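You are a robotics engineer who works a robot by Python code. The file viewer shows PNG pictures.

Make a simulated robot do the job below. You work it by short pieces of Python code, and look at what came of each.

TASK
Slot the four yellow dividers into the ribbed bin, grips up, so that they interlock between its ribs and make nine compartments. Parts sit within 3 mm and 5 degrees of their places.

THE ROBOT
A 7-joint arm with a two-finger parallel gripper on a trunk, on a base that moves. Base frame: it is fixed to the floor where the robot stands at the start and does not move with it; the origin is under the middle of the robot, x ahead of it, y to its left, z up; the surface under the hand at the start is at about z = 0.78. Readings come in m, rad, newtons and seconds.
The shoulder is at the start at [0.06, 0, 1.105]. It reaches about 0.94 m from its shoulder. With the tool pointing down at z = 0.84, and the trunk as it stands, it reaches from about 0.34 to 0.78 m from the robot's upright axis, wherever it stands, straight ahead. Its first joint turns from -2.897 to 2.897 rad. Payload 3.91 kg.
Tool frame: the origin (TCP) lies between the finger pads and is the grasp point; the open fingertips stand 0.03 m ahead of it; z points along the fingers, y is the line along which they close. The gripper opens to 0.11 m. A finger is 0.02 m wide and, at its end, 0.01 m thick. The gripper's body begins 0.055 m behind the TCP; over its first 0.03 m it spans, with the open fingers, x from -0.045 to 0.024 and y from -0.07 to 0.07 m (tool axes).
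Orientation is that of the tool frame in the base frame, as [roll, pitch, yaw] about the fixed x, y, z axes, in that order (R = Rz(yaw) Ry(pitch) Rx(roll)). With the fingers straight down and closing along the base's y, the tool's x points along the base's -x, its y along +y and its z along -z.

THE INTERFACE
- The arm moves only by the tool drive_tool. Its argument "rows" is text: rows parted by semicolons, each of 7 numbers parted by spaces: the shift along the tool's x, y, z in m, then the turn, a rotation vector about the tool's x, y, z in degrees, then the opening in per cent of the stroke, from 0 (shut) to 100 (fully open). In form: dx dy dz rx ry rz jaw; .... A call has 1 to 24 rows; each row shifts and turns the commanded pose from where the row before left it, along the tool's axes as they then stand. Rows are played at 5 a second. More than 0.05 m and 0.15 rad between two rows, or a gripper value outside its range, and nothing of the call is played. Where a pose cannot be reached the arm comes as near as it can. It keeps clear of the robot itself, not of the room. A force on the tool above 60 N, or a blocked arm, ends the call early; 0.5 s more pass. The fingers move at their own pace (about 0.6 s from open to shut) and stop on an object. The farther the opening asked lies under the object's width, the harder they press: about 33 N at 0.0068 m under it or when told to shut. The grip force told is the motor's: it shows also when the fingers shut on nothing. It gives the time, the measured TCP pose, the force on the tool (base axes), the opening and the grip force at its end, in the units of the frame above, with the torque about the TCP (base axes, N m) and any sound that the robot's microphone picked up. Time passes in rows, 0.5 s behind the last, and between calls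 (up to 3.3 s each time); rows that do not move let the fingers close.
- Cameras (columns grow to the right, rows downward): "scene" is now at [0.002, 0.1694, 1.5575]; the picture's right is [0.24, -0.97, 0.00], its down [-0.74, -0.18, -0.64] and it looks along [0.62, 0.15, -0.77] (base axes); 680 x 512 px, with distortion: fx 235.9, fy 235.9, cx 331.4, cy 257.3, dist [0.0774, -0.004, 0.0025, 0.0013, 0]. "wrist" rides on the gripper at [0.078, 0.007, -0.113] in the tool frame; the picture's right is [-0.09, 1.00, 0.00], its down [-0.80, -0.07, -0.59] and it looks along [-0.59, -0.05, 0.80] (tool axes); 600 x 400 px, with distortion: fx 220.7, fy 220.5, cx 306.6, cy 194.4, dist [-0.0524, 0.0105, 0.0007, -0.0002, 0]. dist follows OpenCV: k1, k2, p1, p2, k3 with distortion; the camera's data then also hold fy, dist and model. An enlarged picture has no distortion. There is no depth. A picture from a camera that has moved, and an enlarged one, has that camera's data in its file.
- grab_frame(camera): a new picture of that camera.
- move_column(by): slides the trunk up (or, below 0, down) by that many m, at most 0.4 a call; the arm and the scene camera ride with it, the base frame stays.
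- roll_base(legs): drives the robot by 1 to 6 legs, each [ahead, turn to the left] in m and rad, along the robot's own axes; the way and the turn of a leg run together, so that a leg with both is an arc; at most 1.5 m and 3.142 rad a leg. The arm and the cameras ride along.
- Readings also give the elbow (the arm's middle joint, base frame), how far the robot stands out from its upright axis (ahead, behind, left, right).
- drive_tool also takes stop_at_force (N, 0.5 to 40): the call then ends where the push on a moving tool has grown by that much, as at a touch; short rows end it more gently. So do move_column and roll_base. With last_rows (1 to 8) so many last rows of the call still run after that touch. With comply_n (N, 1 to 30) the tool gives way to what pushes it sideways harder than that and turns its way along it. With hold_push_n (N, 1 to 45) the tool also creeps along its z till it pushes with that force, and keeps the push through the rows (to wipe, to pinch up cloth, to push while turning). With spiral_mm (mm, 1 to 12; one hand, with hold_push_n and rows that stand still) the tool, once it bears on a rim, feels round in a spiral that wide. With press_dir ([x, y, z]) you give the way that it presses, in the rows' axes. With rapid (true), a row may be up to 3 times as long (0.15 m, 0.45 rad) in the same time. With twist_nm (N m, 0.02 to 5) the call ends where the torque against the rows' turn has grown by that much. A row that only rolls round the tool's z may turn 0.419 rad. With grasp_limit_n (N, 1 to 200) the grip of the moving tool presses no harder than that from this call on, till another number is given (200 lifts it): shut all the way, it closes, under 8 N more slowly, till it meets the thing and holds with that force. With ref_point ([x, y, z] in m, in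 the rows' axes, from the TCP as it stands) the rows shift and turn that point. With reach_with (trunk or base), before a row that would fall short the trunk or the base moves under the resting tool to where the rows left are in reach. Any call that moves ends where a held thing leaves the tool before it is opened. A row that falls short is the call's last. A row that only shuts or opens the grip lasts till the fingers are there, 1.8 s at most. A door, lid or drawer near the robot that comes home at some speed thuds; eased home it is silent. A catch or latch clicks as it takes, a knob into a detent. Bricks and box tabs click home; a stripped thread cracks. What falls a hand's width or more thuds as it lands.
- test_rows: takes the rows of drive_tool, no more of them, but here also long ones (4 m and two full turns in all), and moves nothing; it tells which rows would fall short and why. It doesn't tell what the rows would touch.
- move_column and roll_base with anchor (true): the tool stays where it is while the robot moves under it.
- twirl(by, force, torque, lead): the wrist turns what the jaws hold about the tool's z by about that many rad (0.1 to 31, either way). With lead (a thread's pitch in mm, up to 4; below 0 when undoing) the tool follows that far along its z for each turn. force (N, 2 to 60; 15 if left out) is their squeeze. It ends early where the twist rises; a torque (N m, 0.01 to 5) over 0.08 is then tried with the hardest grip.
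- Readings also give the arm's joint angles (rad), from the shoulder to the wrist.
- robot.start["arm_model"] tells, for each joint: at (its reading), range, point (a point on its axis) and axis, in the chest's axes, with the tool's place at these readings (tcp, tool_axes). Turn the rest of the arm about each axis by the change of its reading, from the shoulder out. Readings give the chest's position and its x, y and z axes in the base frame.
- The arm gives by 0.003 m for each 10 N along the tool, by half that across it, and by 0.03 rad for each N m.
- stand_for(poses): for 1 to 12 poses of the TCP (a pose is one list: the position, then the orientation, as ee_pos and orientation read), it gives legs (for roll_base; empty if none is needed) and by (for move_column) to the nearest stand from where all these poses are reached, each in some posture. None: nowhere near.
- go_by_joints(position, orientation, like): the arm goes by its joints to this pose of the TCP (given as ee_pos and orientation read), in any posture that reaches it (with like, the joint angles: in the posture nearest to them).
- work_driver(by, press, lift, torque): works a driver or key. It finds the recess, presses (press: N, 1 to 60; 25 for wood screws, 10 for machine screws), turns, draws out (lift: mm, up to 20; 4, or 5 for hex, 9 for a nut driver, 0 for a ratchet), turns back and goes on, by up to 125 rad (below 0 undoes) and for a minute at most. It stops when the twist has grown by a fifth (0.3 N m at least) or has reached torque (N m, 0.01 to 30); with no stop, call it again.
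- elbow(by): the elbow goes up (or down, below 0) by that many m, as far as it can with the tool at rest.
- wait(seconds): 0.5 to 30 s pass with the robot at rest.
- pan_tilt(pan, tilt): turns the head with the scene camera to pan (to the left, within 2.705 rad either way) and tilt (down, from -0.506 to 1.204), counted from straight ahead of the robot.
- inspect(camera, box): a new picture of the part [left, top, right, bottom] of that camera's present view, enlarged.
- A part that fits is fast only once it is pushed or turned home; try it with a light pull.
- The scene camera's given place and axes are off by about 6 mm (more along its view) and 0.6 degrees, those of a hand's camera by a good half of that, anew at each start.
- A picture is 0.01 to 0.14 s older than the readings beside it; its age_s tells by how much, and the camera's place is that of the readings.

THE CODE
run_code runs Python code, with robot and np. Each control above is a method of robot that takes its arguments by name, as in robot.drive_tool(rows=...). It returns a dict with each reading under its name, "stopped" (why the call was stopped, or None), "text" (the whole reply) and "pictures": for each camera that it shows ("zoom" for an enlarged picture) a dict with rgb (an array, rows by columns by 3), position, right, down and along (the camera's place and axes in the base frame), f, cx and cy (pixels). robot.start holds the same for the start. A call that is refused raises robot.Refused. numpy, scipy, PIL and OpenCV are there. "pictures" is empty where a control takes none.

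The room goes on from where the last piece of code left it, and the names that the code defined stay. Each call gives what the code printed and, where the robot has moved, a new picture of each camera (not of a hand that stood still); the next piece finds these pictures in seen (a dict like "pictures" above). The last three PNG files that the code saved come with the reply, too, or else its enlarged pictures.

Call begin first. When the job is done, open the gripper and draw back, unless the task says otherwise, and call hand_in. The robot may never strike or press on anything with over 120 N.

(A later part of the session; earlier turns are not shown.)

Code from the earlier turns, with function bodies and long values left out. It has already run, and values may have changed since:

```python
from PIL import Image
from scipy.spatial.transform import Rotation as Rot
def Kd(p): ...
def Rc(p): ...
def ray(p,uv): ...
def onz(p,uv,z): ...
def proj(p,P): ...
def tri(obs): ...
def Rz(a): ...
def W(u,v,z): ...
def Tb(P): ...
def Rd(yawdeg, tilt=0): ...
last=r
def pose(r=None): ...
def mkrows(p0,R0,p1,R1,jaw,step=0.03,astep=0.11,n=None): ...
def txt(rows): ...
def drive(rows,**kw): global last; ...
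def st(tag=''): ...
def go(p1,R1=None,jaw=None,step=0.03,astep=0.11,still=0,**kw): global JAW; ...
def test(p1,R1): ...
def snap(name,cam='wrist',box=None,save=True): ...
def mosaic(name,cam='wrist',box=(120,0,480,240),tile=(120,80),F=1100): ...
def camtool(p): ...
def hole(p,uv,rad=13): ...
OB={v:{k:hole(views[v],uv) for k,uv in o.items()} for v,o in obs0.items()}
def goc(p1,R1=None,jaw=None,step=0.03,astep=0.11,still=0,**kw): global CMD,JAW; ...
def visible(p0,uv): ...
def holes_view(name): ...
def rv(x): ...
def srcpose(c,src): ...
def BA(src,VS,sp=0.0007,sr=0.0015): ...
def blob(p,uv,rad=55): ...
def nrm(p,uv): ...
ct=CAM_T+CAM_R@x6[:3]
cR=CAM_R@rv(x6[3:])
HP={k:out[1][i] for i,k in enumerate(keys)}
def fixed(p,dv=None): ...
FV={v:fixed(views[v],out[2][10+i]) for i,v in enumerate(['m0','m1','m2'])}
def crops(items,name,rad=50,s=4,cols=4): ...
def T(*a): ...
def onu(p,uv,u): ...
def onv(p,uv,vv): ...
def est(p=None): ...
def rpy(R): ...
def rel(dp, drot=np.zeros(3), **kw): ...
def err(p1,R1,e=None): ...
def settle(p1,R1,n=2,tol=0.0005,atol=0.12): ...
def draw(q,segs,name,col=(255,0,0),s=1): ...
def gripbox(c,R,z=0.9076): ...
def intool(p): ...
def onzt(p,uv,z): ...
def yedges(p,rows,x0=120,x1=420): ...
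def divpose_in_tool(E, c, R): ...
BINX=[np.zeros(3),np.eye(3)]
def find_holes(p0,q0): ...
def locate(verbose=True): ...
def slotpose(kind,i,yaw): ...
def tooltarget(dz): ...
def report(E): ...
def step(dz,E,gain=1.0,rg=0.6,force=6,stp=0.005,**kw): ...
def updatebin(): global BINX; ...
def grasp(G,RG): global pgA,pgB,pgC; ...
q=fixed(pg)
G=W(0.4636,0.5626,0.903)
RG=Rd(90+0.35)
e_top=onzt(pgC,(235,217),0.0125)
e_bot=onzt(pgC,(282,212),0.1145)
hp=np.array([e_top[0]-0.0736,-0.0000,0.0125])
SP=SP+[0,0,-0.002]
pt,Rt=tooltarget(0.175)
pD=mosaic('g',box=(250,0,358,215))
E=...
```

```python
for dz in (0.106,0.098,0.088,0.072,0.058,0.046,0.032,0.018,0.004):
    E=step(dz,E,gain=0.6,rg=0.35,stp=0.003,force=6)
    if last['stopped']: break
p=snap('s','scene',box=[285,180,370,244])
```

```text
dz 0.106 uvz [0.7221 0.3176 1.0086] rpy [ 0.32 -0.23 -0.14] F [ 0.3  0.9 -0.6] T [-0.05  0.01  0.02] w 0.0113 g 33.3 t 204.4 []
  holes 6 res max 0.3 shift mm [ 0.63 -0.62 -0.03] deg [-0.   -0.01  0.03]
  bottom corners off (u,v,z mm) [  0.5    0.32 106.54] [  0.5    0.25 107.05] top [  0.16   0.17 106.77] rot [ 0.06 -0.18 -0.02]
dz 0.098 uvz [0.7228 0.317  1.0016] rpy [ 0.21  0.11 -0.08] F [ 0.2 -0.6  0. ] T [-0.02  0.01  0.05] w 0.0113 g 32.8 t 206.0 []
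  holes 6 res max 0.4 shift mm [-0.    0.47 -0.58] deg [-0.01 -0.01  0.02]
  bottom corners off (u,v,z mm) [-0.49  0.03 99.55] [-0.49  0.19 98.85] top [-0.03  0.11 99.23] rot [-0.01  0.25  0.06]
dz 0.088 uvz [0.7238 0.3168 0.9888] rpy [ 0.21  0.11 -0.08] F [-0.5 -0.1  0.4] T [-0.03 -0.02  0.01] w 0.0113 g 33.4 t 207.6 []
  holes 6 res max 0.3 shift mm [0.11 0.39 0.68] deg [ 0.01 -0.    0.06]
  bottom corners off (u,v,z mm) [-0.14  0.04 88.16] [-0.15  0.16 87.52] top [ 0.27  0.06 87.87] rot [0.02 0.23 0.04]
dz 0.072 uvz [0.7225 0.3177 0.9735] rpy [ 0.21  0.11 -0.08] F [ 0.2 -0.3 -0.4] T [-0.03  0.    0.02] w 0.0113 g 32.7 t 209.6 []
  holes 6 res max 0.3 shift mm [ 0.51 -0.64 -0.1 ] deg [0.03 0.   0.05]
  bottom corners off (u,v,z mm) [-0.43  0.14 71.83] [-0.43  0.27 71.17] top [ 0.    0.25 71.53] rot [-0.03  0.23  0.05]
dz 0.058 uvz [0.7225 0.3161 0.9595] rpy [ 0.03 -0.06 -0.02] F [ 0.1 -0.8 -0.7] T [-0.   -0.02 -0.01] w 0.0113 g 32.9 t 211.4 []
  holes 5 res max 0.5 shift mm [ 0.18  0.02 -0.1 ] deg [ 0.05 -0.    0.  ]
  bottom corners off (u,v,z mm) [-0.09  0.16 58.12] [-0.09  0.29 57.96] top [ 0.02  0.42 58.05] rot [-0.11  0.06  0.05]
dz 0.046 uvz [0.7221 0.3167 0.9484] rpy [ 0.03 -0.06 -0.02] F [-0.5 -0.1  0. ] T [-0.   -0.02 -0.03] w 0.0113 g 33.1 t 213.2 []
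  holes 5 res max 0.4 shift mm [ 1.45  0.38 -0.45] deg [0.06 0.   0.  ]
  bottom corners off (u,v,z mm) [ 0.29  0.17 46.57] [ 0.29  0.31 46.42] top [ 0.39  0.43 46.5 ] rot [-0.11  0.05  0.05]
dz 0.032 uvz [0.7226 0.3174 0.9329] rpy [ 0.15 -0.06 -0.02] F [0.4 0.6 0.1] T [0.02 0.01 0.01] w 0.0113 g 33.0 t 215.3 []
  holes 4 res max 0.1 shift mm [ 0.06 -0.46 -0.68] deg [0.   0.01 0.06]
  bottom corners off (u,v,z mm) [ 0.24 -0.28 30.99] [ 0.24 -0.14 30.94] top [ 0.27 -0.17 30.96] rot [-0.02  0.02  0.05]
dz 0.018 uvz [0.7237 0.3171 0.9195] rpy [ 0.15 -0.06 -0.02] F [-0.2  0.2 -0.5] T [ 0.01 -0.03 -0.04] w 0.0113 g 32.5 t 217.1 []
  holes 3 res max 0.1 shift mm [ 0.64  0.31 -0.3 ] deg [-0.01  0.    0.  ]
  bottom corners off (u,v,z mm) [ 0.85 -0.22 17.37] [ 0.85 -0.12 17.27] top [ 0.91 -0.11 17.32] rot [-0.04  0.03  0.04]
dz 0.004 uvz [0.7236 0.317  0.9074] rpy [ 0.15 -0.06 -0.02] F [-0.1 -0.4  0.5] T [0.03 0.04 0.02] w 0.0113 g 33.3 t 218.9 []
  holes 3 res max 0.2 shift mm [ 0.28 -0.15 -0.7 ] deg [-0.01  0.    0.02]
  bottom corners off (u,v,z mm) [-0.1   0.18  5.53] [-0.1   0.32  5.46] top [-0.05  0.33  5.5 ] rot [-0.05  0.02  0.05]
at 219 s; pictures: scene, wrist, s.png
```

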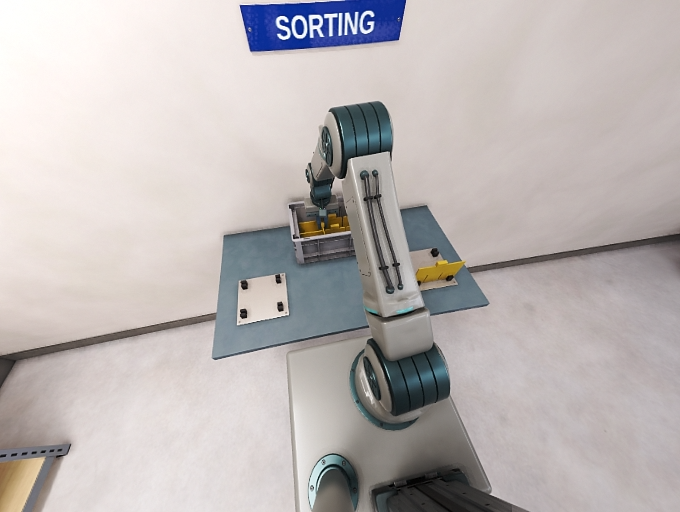

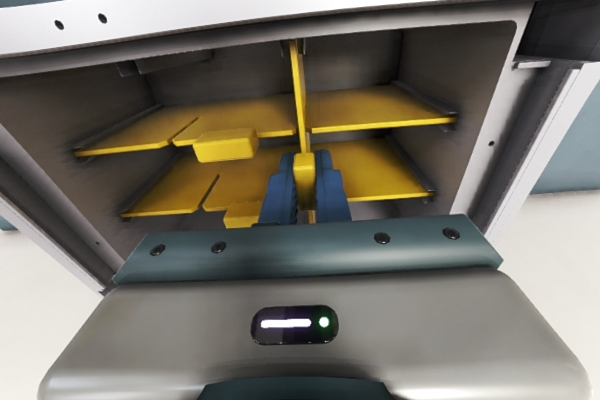

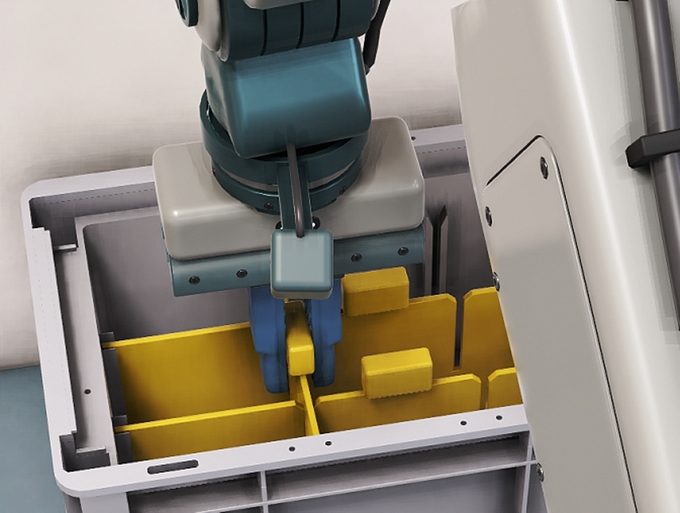

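```python
rel([0,0,-0.010],step=0.001,stop_at_force=5);st()
E=locate();report(E)
p=snap('s','scene',box=[285,180,370,244])
```

```text
STOPPED stopped in row 9: the force on the tool changed by as much as was asked; the commanded pose now lies on the row's line, as far along as the tool got
 uvz [0.722  0.3172 0.9028] rpy [ 0.03 -0.06 -0.02] F [ 0.3 -0.7  0.9] T [-0.03 -0.02  0.01] w 0.0113 g 33.0 t 221.3 []
  holes 3 res max 0.1 shift mm [ 0.26 -0.34 -0.53] deg [0.   0.   0.01]
  bottom corners off (u,v,z mm) [-0.31  0.21  0.55] [-0.31  0.32  0.48] top [-0.27  0.47  0.51] rot [-0.12  0.02  0.04]
at 221 s; pictures: scene, wrist, s.png
```

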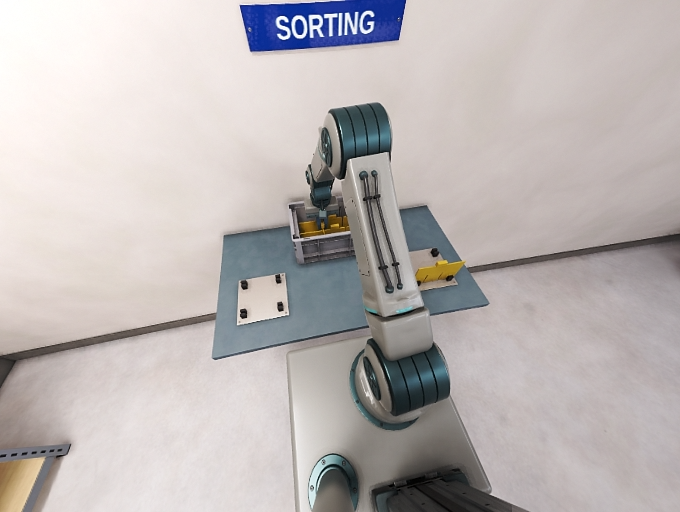

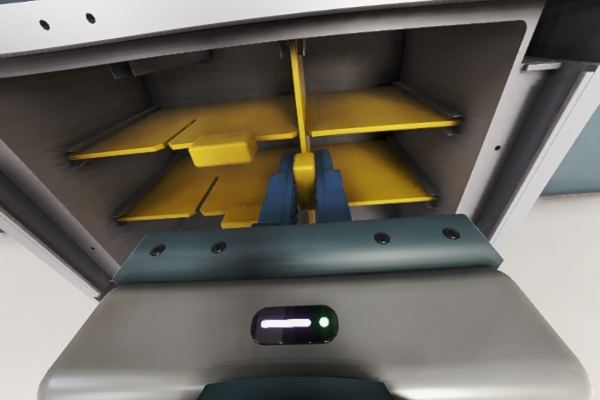

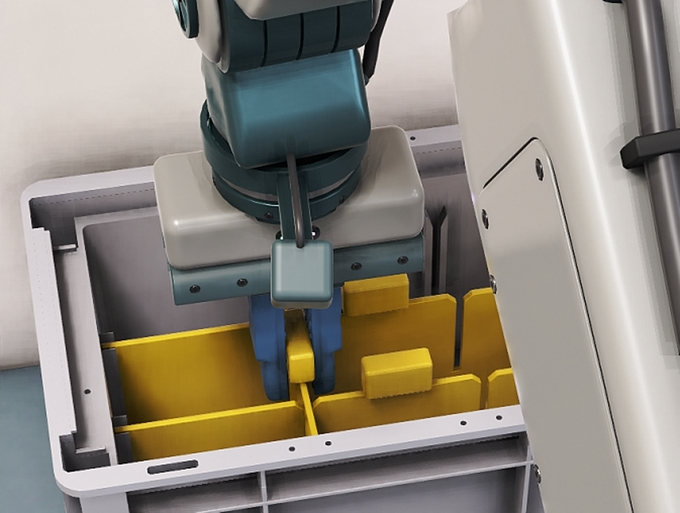

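```python
rel([0,0,0],jaw=26,still=3);st()
rel([0,0,0.06],step=0.01,stop_at_force=6);st()
goc(W(0.72,0.29,1.04),Rd(0,0),still=3);st()
E=updatebin()
G=W(0.4658,-0.0338,0.903);RG=Rd(-90+0.25)
goc(W(0.56,0.08,1.05),Rd(-60,0),jaw=32);goc(G+[0,0,0.09],RG);goc(G+[0,0,0.05],RG,step=0.015,still=3);st();print(last['joint angles'])
pg=mosaic('g',box=(250,0,358,215));q=fixed(pg)
draw(q,gripbox(G,RG,0.909),'g')
for y,a,b in yedges(pg,[300,400,600,950,1000]): print(y,a,b,Tb(onz(q,(a,y),0.8913)),Tb(onz(q,(b,y),0.785)))
```

```text
uvz [0.7221 0.3172 0.9027] rpy [ 0.03 -0.06 -0.02] F [-1.2  0.6  0.5] T [0.01 0.02 0.01] w 0.0284 g 0.1 t 222.4 []
 uvz [0.7218 0.3184 0.9629] rpy [ 0.03 -0.06 -0.02] F [-0.4  0.4  0. ] T [ 0.01 -0.   -0.01] w 0.0284 g 0.0 t 225.3 []
 uvz [0.7219 0.2902 1.0387] rpy [ 0.03 -0.06 -0.02] F [0.3 0.4 0.3] T [-0.   -0.01  0.02] w 0.0284 g 0.1 t 226.6 []
  holes 6 res max 5.2 shift mm [-0.47 -0.58  0.18] deg [0.12 0.01 0.03]
bin moved [1.26 2.34 0.  ] yaw -0.05
 uvz [ 0.4641 -0.0353  0.9497] rpy [  0.26   0.34 -89.76] F [-0.4  0.3 -0.1] T [ 0.01 -0.02  0.02] w 0.035 g 0.1 t 232.0 []
[0.461, 0.485, -0.393, 2.119, 0.337, 0.595, 0.473]
300 258.5 293.5 [0.4638 0.03   0.8913] [0.4665 0.0243 0.785 ]
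400 268.5 301.5 [0.4639 0.0185 0.8913] [0.4666 0.0056 0.785 ]
600 288.5 317.5 [ 0.4641 -0.0082  0.8913] [ 0.4667 -0.0376  0.785 ]
950 322.5 344.5 [ 0.4644 -0.071   0.8913] [ 0.4667 -0.1394  0.785 ]
1000 327.5 347.5 [ 0.4645 -0.0823  0.8913] [ 0.4664 -0.1577  0.785 ]
at 232 s; pictures: scene, wrist, g.png
```

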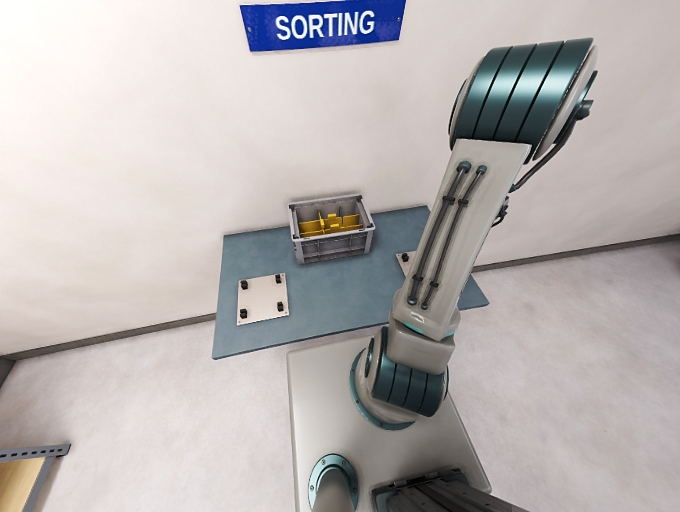

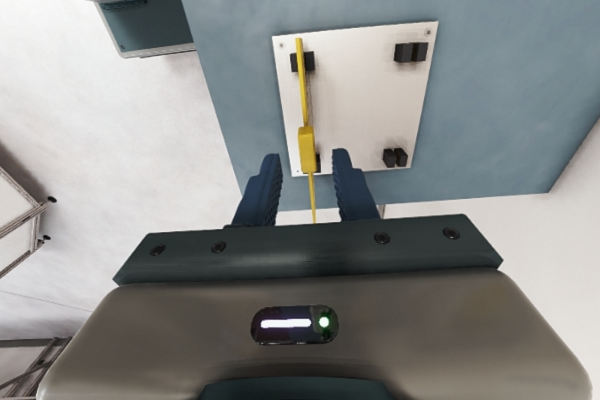

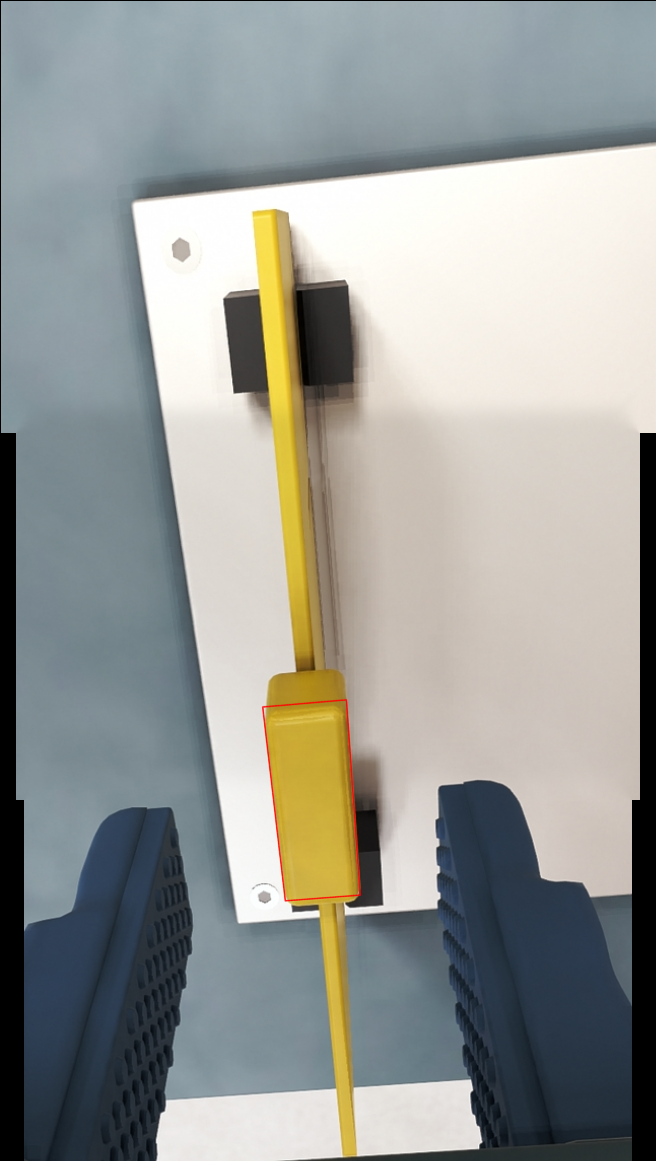

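```python
print(Tb(onz(q,(263,210),0.8913)))
G=W(0.4657,-0.0342,0.903);RG=Rd(-90+0.3)
grasp(G,RG)
for y,a,b in yedges(pgC,[300,400,500,600,680,750]):
    print(y,a,b,(onzt(pgC,(a,y),0.0117)*1000).round(2),(onzt(pgC,(b,y),0.118)*1000).round(2))
for p in (pgA,pgB):
    hp,hR=divpose_in_tool(est(p),W(0.4657,-0.0342,0.8913),RG);print(hp*1000,np.degrees(Rot.from_matrix(hR).as_rotvec()))
```

```text
[0.4654 0.0394 0.8913]
 uvz [ 0.4649 -0.0312  0.915 ] rpy [  0.26   0.34 -89.82] F [0.2 1.2 0.3] T [-0.02 -0.02  0.01] w 0.035 g 0.0 t 234.0 []
 uvz [ 0.4661 -0.0343  0.9023] rpy [ -0.26  -0.11 -89.76] F [-0.5  0.1 -0.3] T [0.01 0.01 0.02] w 0.035 g 0.1 t 235.4 []
  err mm [-0.74 -0.02  0.7 ] deg [ 0.12 -0.28  0.08]
  err mm [-0.84  0.1   0.84] deg [ 0.12 -0.28  0.08]
closed uvz [ 0.466  -0.0344  0.9021] rpy [  0.15  -0.23 -89.82] F [ 0.6 -0.2 -0.5] T [-0.01 -0.04  0.  ] w 0.0114 g 32.6 t 238.1 []
lifted uvz [ 0.4643 -0.0346  0.938 ] rpy [  0.15  -0.23 -89.7 ] F [ 0.1 -0.  -1. ] T [-0.01  0.01  0.  ] w 0.0114 g 33.1 t 240.3 []
300 227.5 283.5 [68.53 -1.76 11.7 ] [ 62.3    0.22 118.  ]
400 237.5 292.5 [60.22 -1.87 11.7 ] [ 46.79   0.3  118.  ]
500 250.5 295.5 [51.05 -1.67 11.7 ] [ 29.84  -0.76 118.  ]
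600 261.5 304.5 [40.94 -1.68 11.7 ] [ 11.02  -0.73 118.  ]
680 270.5 314.5 [32.06 -1.66 11.7 ] [ -5.57  -0.1  118.  ]
750 278.5 304.5 [23.63 -1.63 11.7 ] [-20.96  -3.62 118.  ]
[ 0.1233 -0.7828 10.8601] [-0.2797  0.1213 -0.0789]
[-0.4439 -0.532  11.0413] [ 0.2361  0.196  -0.0681]
at 240 s; pictures: scene, wrist, both.png
```

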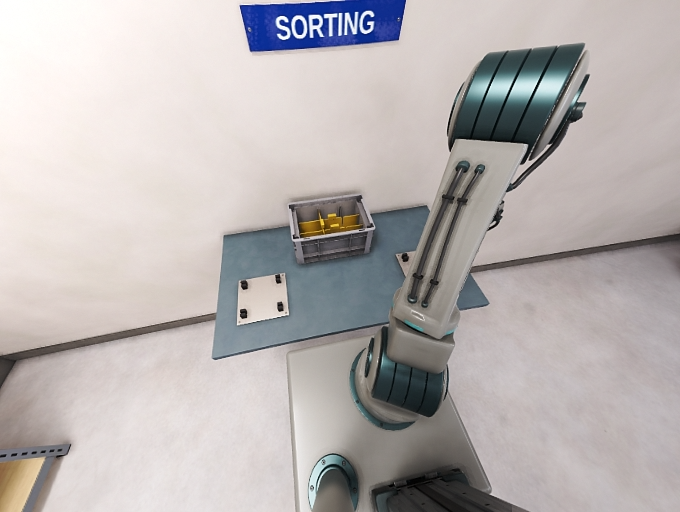

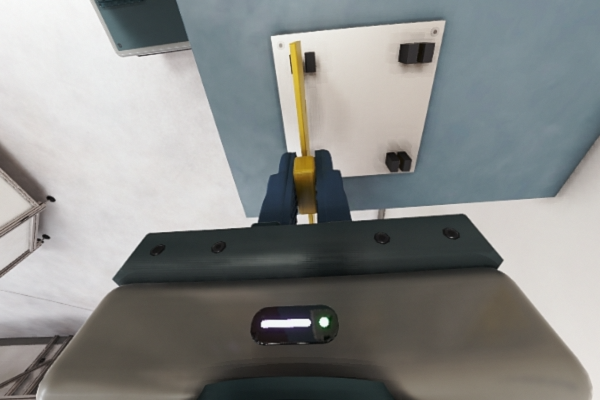

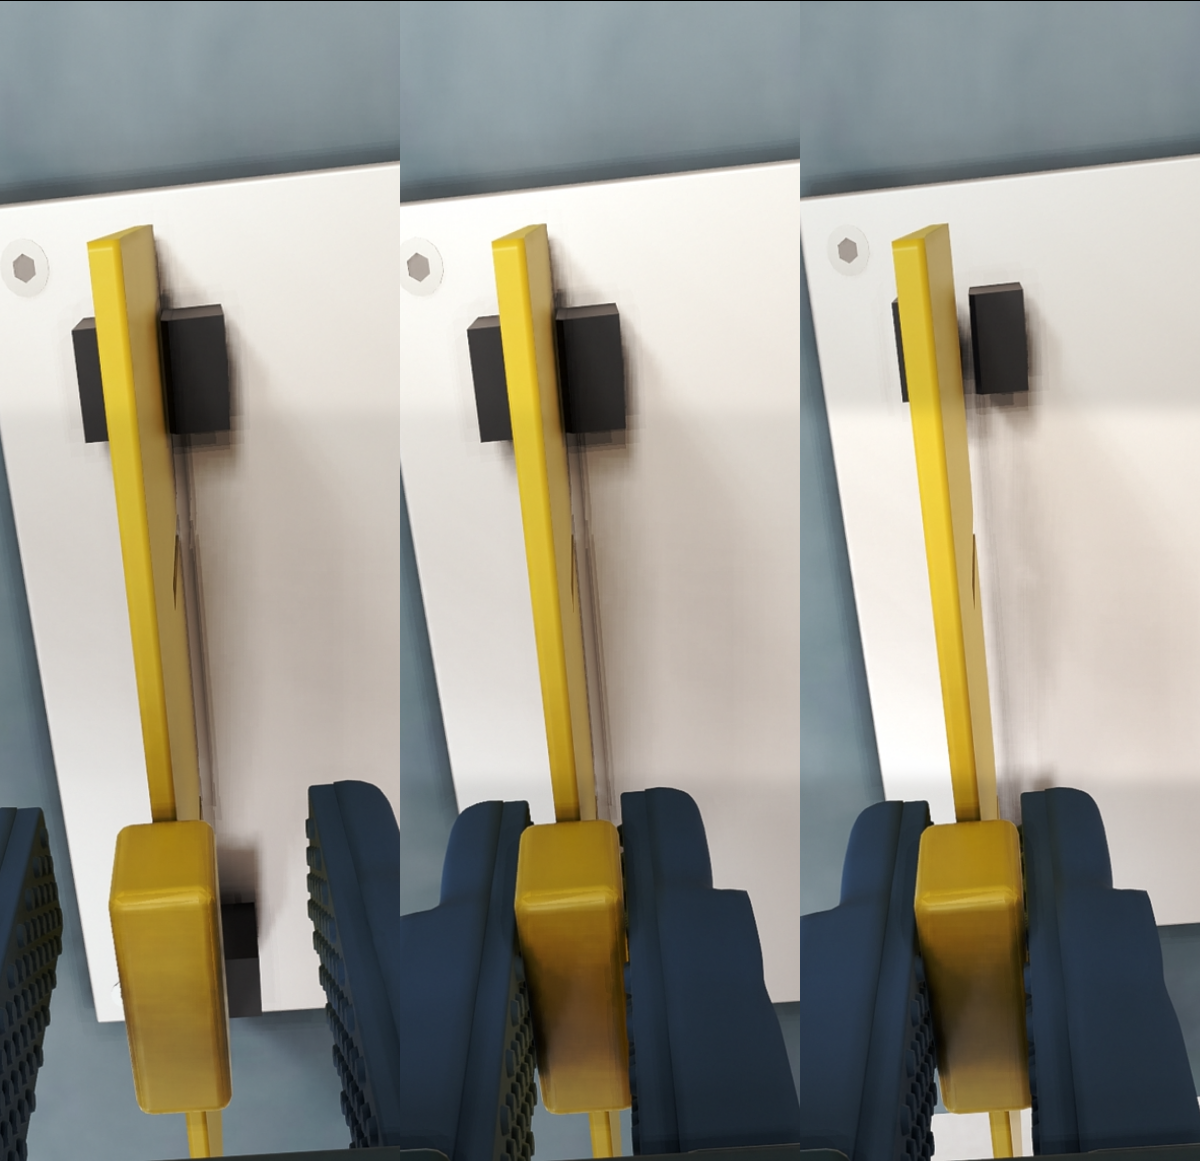

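```python
e_top=onzt(pgC,(235,239),0.011);e_bot=onzt(pgC,(278,223),0.113);print(e_top*1000,e_bot*1000,onzt(pgC,(304,534),0.113)*1000,onzt(pgC,(303,609),0.0645)*1000)
hp=np.array([e_top[0]-0.0738,-0.0001,0.011]);hR=rv(np.radians([0.58,0.15,-0.15]));ENDS=(0.0736,-0.0876);print(hp)
SP,SR=slotpose('S',0,0);SP=SP+[0,0,-0.002]
rel([0,0,0.15],step=0.02);st()
goc(W(0.60,0.15,1.09),Rd(-10),step=0.02,astep=0.08)
pt,Rt=tooltarget(0.175)
goc(BINX[1]@pt+BINX[0],BINX[1]@Rt,step=0.015,astep=0.06,still=3);st()
E=locate();report(E)
pD=mosaic('g',box=(250,0,358,215))
for y,a,b in yedges(pD,[260,300,340]):
    print(y,a,b,(onzt(pD,(a,y),0.011)*1000).round(2),(onzt(pD,(b,y),0.117)*1000).round(2))
Image.fromarray(np.hstack([p['rgb'][:,130:530] for p in (pgC,pD)])).save('g.png')
```

```text
[73.1506 -0.4119 11.    ] [ 73.3357   0.5521 113.    ] [ 24.6772   0.4643 113.    ] [24.5324  0.7888 64.5   ]
[-0.0006 -0.0001  0.011 ]
 uvz [ 0.4652 -0.034   1.0883] rpy [  0.15  -0.23 -89.7 ] F [0.1 0.5 0. ] T [-0.   -0.01 -0.02] w 0.0114 g 32.8 t 242.3 []
 uvz [0.7234 0.2288 1.0758] rpy [ 0.66 -0.52 -0.6 ] F [-0.2 -0.2 -0.1] T [-0.   -0.01  0.  ] w 0.0114 g 33.3 t 249.0 []
  holes 8 res max 0.4 shift mm [ 0.35 -0.42 -0.06] deg [0.01 0.02 0.01]
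  bottom corners off (u,v,z mm) [  2.43  -2.42 175.49] [  2.43  -3.61 176.58] top [  1.71  -3.37 175.98] rot [ 0.22 -0.39 -0.42]
260 221.5 284.5 [71.69 -1.85 11.  ] [ 68.08   1.   117.  ]
300 226.5 287.5 [68.58 -1.8  11.  ] [ 62.3    0.95 117.  ]
340 230.5 290.5 [65.36 -1.84 11.  ] [ 56.3    0.88 117.  ]
at 249 s; pictures: scene, wrist, g.png
```

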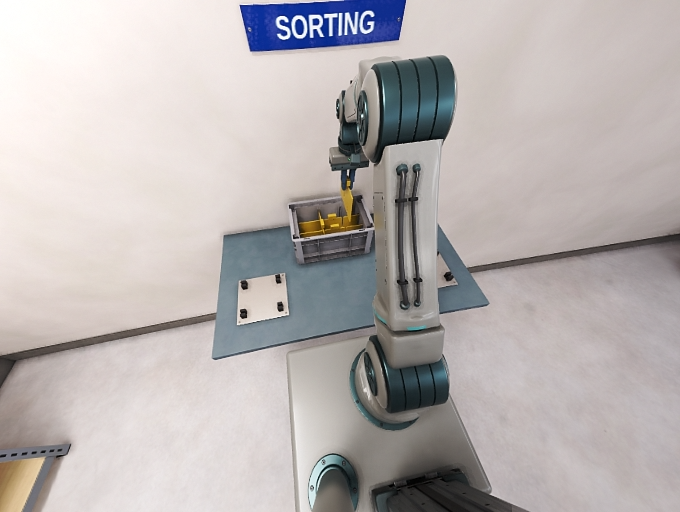

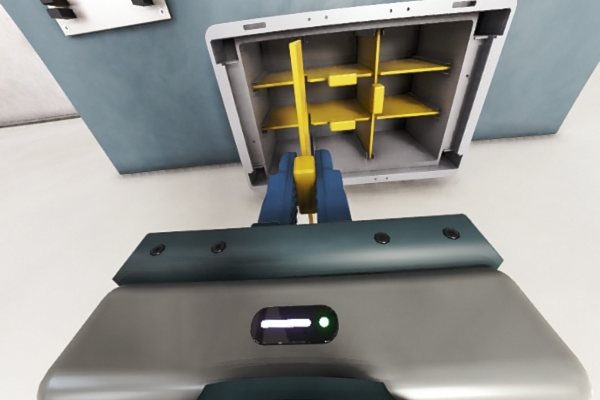

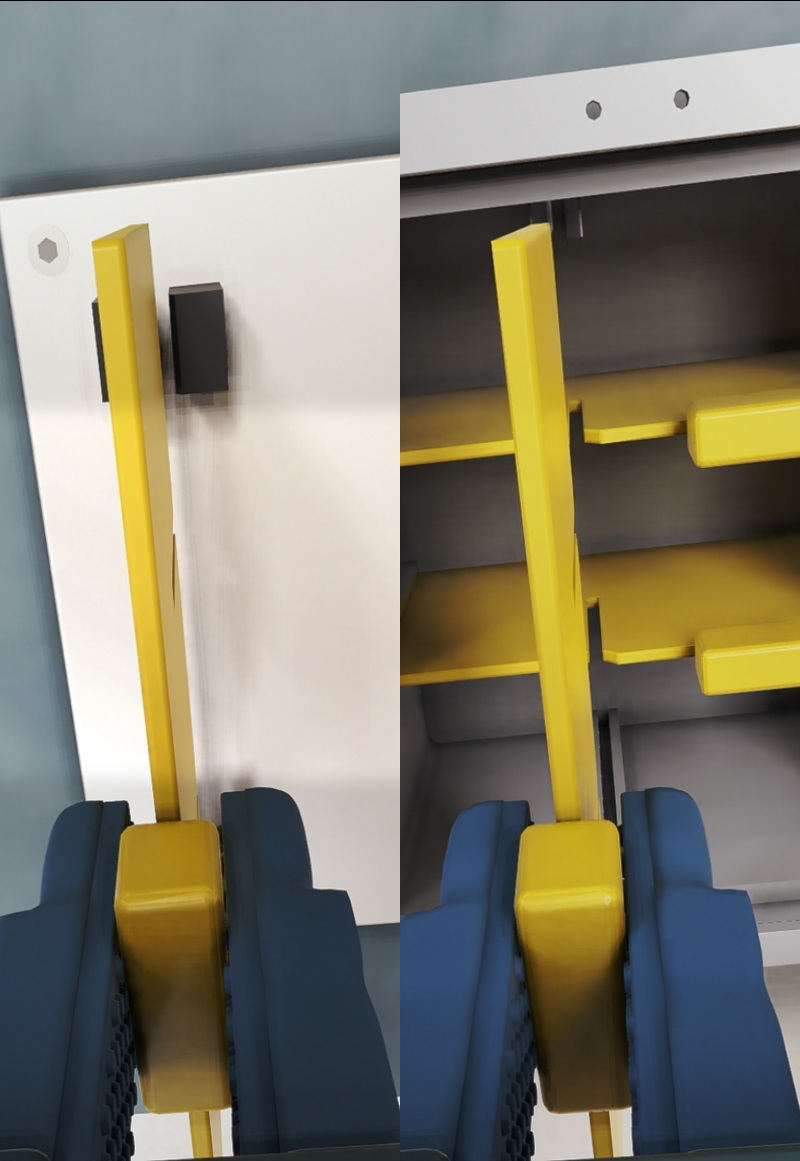

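```python
hR=rv(np.radians([0.2,0.15,-0.15]));hp[0]=-0.0005
for dz in (0.155,0.142,0.133,0.122,0.114):
    E=step(dz,E,gain=0.7,rg=0.4,stp=0.003,force=5)
    if last['stopped']: break
p=snap('s','scene',box=[290,180,375,244])
```

```text
dz 0.155 uvz [0.7206 0.2333 1.0529] rpy [ 0.84 -0.4  -0.37] F [-0.1  0.3 -0.9] T [-0.01 -0.01  0.  ] w 0.0114 g 32.7 t 251.4 []
  holes 8 res max 6.0 shift mm [ 0.84 -0.81  0.18] deg [-0.05  0.01  0.09]
  bottom corners off (u,v,z mm) [ -0.35   2.26 153.09] [ -0.35   1.81 153.57] top [ -0.67   0.89 153.3 ] rot [ 0.63 -0.17 -0.16]
dz 0.142 uvz [0.7202 0.2334 1.0414] rpy [ 0.44 -0.11 -0.42] F [ 0.3  0.1 -0.3] T [-0.   -0.02 -0.02] w 0.0114 g 33.3 t 253.0 []
  holes 8 res max 5.3 shift mm [ 0.84 -0.62  0.15] deg [-0.12  0.01  0.08]
  bottom corners off (u,v,z mm) [ -1.16   1.79 142.36] [ -1.16   1.35 142.3 ] top [ -1.12   1.33 142.33] rot [ 0.14  0.02 -0.16]
dz 0.133 uvz [0.7221 0.2314 1.0312] rpy [ 0.26 -0.06  0.21] F [ 0.1  0.6 -1.3] T [ 0.02 -0.    0.04] w 0.0114 g 33.2 t 254.6 []
  holes 8 res max 0.5 shift mm [ 1.72 -0.46  0.68] deg [0.02 0.   0.04]
  bottom corners off (u,v,z mm) [  1.06  -0.2  132.81] [  1.06   0.77 132.5 ] top [  1.27   0.01 132.67] rot [0.13 0.11 0.34]
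dz 0.122 uvz [0.7228 0.2312 1.0221] rpy [ 0.26 -0.06  0.21] F [-0.1  0.7 -0.1] T [ 0.01 -0.   -0.04] w 0.0114 g 33.2 t 256.2 []
  holes 7 res max 4.7 shift mm [ 0.43  0.29 -0.56] deg [-0.05 -0.    0.06]
  bottom corners off (u,v,z mm) [  0.69  -0.77 122.23] [  0.69   0.21 122.05] top [  0.81  -0.49 122.15] rot [0.09 0.06 0.35]
dz 0.114 uvz [0.7211 0.2312 1.0115] rpy [ 0.32 -0.06 -0.25] F [-0.4 -0.  -0.2] T [0. 0. 0.] w 0.0114 g 32.7 t 257.6 []
  holes 6 res max 0.3 shift mm [ 1.3  -0.17  0.41] deg [ 0.01 -0.01  0.03]
  bottom corners off (u,v,z mm) [ -0.36   0.38 113.34] [ -0.36  -0.04 113.1 ] top [ -0.2   -0.14 113.23] rot [ 0.18  0.08 -0.15]
at 258 s; pictures: scene, wrist, s.png
```

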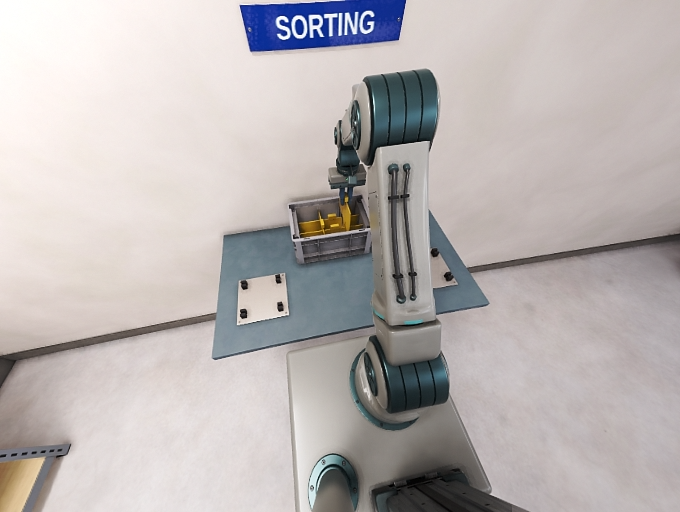

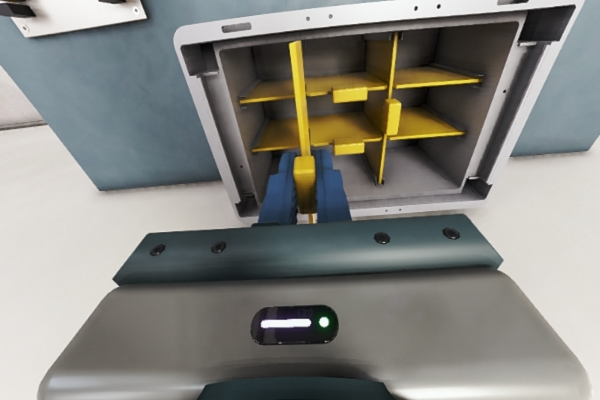

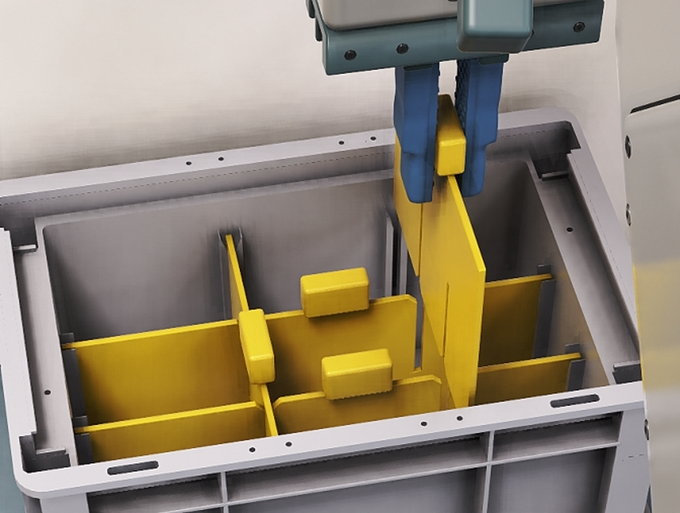

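```python
for dz in (0.106,0.098,0.088,0.072,0.058,0.046,0.032,0.018,0.004):
    E=step(dz,E,gain=0.6,rg=0.35,stp=0.003,force=6)
    if last['stopped']: break
else:
    rel([0,0,-0.010],step=0.001,stop_at_force=5);st()
    E=locate();report(E)
p=snap('s','scene',box=[290,180,375,244])
```

```text
dz 0.106 uvz [0.7223 0.2323 1.0062] rpy [ 0.32 -0.06 -0.25] F [-0.6 -1.3 -0.1] T [ 0.04 -0.03  0.03] w 0.0114 g 32.9 t 259.0 []
  holes 4 res max 0.2 shift mm [ 0.41 -1.2   0.79] deg [ 0.01 -0.01 -0.02]
  bottom corners off (u,v,z mm) [ -0.24   0.05 106.93] [ -0.24  -0.39 106.68] top [ -0.08  -0.48 106.81] rot [ 0.18  0.09 -0.15]
dz 0.098 uvz [0.7201 0.2325 0.9974] rpy [ 0.32 -0.06 -0.25] F [-0.1  0.2 -0.1] T [-0.02  0.02  0.03] w 0.0114 g 32.9 t 260.4 []
  holes 4 res max 0.2 shift mm [ 0.88 -0.94  0.16] deg [ 0.01 -0.    0.01]
  bottom corners off (u,v,z mm) [-0.48  0.5  98.  ] [-0.48  0.09 97.85] top [-0.39  0.05 97.93] rot [ 0.14  0.05 -0.15]
dz 0.088 uvz [0.7226 0.2324 0.9884] rpy [ 0.32 -0.06 -0.25] F [-0.3 -0.7 -0.1] T [-0.01  0.03 -0.01] w 0.0114 g 32.5 t 262.0 []
  holes 4 res max 0.2 shift mm [ 0.4  -1.19 -0.2 ] deg [-0.01 -0.    0.04]
  bottom corners off (u,v,z mm) [ 0.7   0.5  88.18] [ 0.7   0.1  87.91] top [ 0.89  0.02 88.06] rot [ 0.16  0.1  -0.14]
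dz 0.072 uvz [0.7226 0.2316 0.9715] rpy [ 0.09  0.   -0.2 ] F [-0.3 -0.4 -0.4] T [-0.04  0.01  0.04] w 0.0114 g 33.0 t 264.0 []
  holes 4 res max 0.4 shift mm [ 1.    0.28 -0.73] deg [ 0.05  0.01 -0.01]
  bottom corners off (u,v,z mm) [ 0.27  0.46 71.09] [ 0.27  0.17 70.8 ] top [ 0.46  0.21 70.96] rot [ 0.06  0.1  -0.1 ]
dz 0.058 uvz [0.72   0.233  0.9585] rpy [ 0.09  0.   -0.2 ] F [-0.5 -0.3 -1.2] T [-0.02 -0.01  0.02] w 0.0114 g 32.9 t 265.8 []
  holes 4 res max 0.4 shift mm [ 1.61 -0.76 -0.43] deg [ 0.1  -0.    0.06]
  bottom corners off (u,v,z mm) [-0.55  0.47 58.63] [-0.55  0.17 58.33] top [-0.35  0.18 58.5 ] rot [ 0.08  0.11 -0.11]
dz 0.046 uvz [0.721  0.2317 0.9464] rpy [ 0.15 -0.11  0.21] F [-0.8  0.2 -0.7] T [0.02 0.02 0.02] w 0.0114 g 33.5 t 267.6 []
  holes 4 res max 4.9 shift mm [ 1.1   0.03 -0.82] deg [ 0.18 -0.01 -0.1 ]
  bottom corners off (u,v,z mm) [-0.57  0.52 45.63] [-0.57  0.95 45.63] top [-0.57  0.52 45.63] rot [ 0.1  -0.    0.15]
dz 0.032 uvz [0.7212 0.2324 0.9329] rpy [ 0.15 -0.11  0.09] F [-0.7 -0.4 -1. ] T [0.01 0.01 0.02] w 0.0114 g 32.8 t 269.4 []
  holes 1 res max 0.0 shift mm [ 0.38  0.84 -0.01] deg [ 0.   -0.    0.08]
  bottom corners off (u,v,z mm) [ 0.07  1.43 33.36] [ 0.07  2.14 33.35] top [ 0.07  1.81 33.35] rot [-0.03  0.    0.25]
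dz 0.018 uvz [0.7221 0.2317 0.9179] rpy [ 0.15 -0.11  0.21] F [ 0.6 -0.2 -0.2] T [ 0.05  0.   -0.01] w 0.0114 g 33.1 t 271.4 []
  holes 0 res max None shift mm [0. 0. 0.] deg [0. 0. 0.]
  bottom corners off (u,v,z mm) [-0.23  0.22 17.87] [-0.24  1.   17.99] top [-0.32  0.58 17.92] rot [-0.01 -0.04  0.28]
dz 0.004 uvz [0.7209 0.2314 0.9027] rpy [ 0.15 -0.11  0.09] F [-0.8  0.7 -0.7] T [ 0.03 -0.01 -0.03] w 0.0114 g 32.5 t 273.2 []
  holes 0 res max None shift mm [0. 0. 0.] deg [0. 0. 0.]
  bottom corners off (u,v,z mm) [-1.43 -0.97  2.32] [-1.43 -0.56  2.3 ] top [-1.42 -0.71  2.31] rot [-0.04  0.01  0.14]
STOPPED stopped in row 6: the force on the tool changed by as much as was asked; the commanded pose now lies on the row's line, as far along as the tool got
 uvz [0.7199 0.2321 0.9012] rpy [ 0.15 -0.11  0.09] F [-0.9  0.6  0.8] T [ 0.01 -0.03 -0.02] w 0.0114 g 33.2 t 275.0 []
  holes 0 res max None shift mm [0. 0. 0.] deg [0. 0. 0.]
  bottom corners off (u,v,z mm) [-1.78  0.12  0.92] [-1.78  0.55  0.93] top [-1.79  0.36  0.92] rot [-0.03 -0.    0.15]
at 275 s; pictures: scene, wrist, s.png
```

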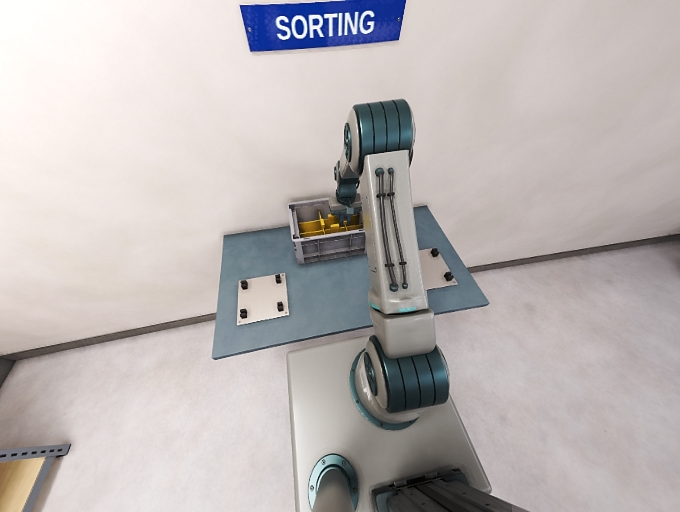

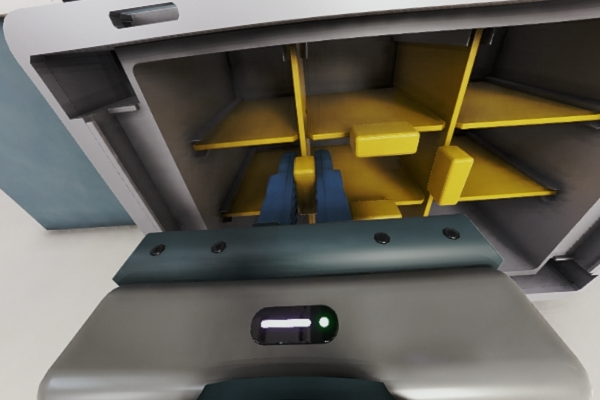

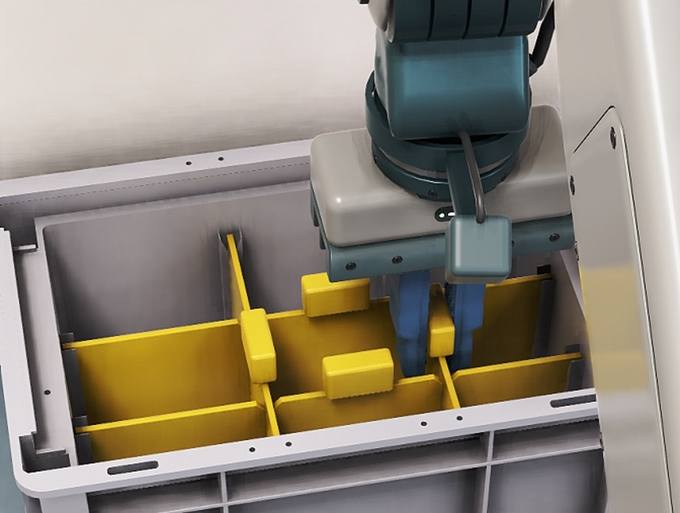

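```python
rel([0,0,0],jaw=26,still=3);st()
rel([0,0,0.06],step=0.01,stop_at_force=6);st()
def locview(name):
    E=locate();p=mosaic(name,box=(170,0,460,220),F=1000)
    q=dict(p);R=E[1]@cR;q.update(position=E[0]+E[1]@ct,right=R[:,0],down=R[:,1],along=R[:,2]);FV[name]=q;return q
goc(W(0.73,0.28,1.06),Rd(0,10),still=3);st()
E=updatebin();qa=locview('fa')
goc(W(0.73,0.28,1.06),Rd(-90,8),still=3);st()
qb=locview('fb')
def model():
    segs=[]
    for k,i,yaw,ends in [('L',0,-90,(0.1339,-0.1091)),('L',1,-90,(0.1339,-0.1091)),('S',0,0,(0.0737,-0.0877)),('S',1,0,(0.0737,-0.0877))]:
        P,R=slotpose(k,i,yaw);P=P+[0,0,-0.002]
        for y in (-0.0015,0.0015): segs.append((P+R@[ends[0],y,0],P+R@[ends[1],y,0]))
        for x in ends: segs.append((P+R@[x,-0.0015,0],P+R@[x,0.0015,0]))
        segs+=gripbox(P,R,0.907)
    return segs
draw(qa,model(),'fa');draw(qb,model(),'fb');
```

```text
uvz [0.72   0.2321 0.9011] rpy [ 0.15 -0.11  0.09] F [-0.2 -1.1  0.2] T [-0.02  0.   -0.02] w 0.0282 g 0.1 t 276.1 []
 uvz [0.7211 0.2292 0.962 ] rpy [ 0.15 -0.11  0.09] F [ 1.3 -0.9 -0.5] T [0.01 0.04 0.01] w 0.0282 g 0.2 t 279.0 []
 uvz [0.7316 0.2804 1.0605] rpy [-0.26  9.97 -0.02] F [ 0.2 -0.4  0.2] T [ 0.    0.03 -0.04] w 0.0282 g 0.1 t 280.5 []
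  holes 6 res max 0.3 shift mm [ 1.03 -0.35 -0.04] deg [-0.   -0.   -0.05]
bin moved [0.22 2.76 0.  ] yaw 0.0
  holes 6 res max 0.1 shift mm [-0.02  0.02 -0.04] deg [-0.01 -0.   -0.01]
 uvz [0.7294 0.2795 1.0608] rpy [ -0.15   7.62 -90.5 ] F [-0.5  0.2  0.8] T [-0.05 -0.01  0.03] w 0.0282 g 0.1 t 284.2 []
  holes 6 res max 0.1 shift mm [ 0.37 -0.02  0.1 ] deg [ 0.   -0.    0.08]
at 284 s; pictures: scene, wrist, fa.png, fb.png
```

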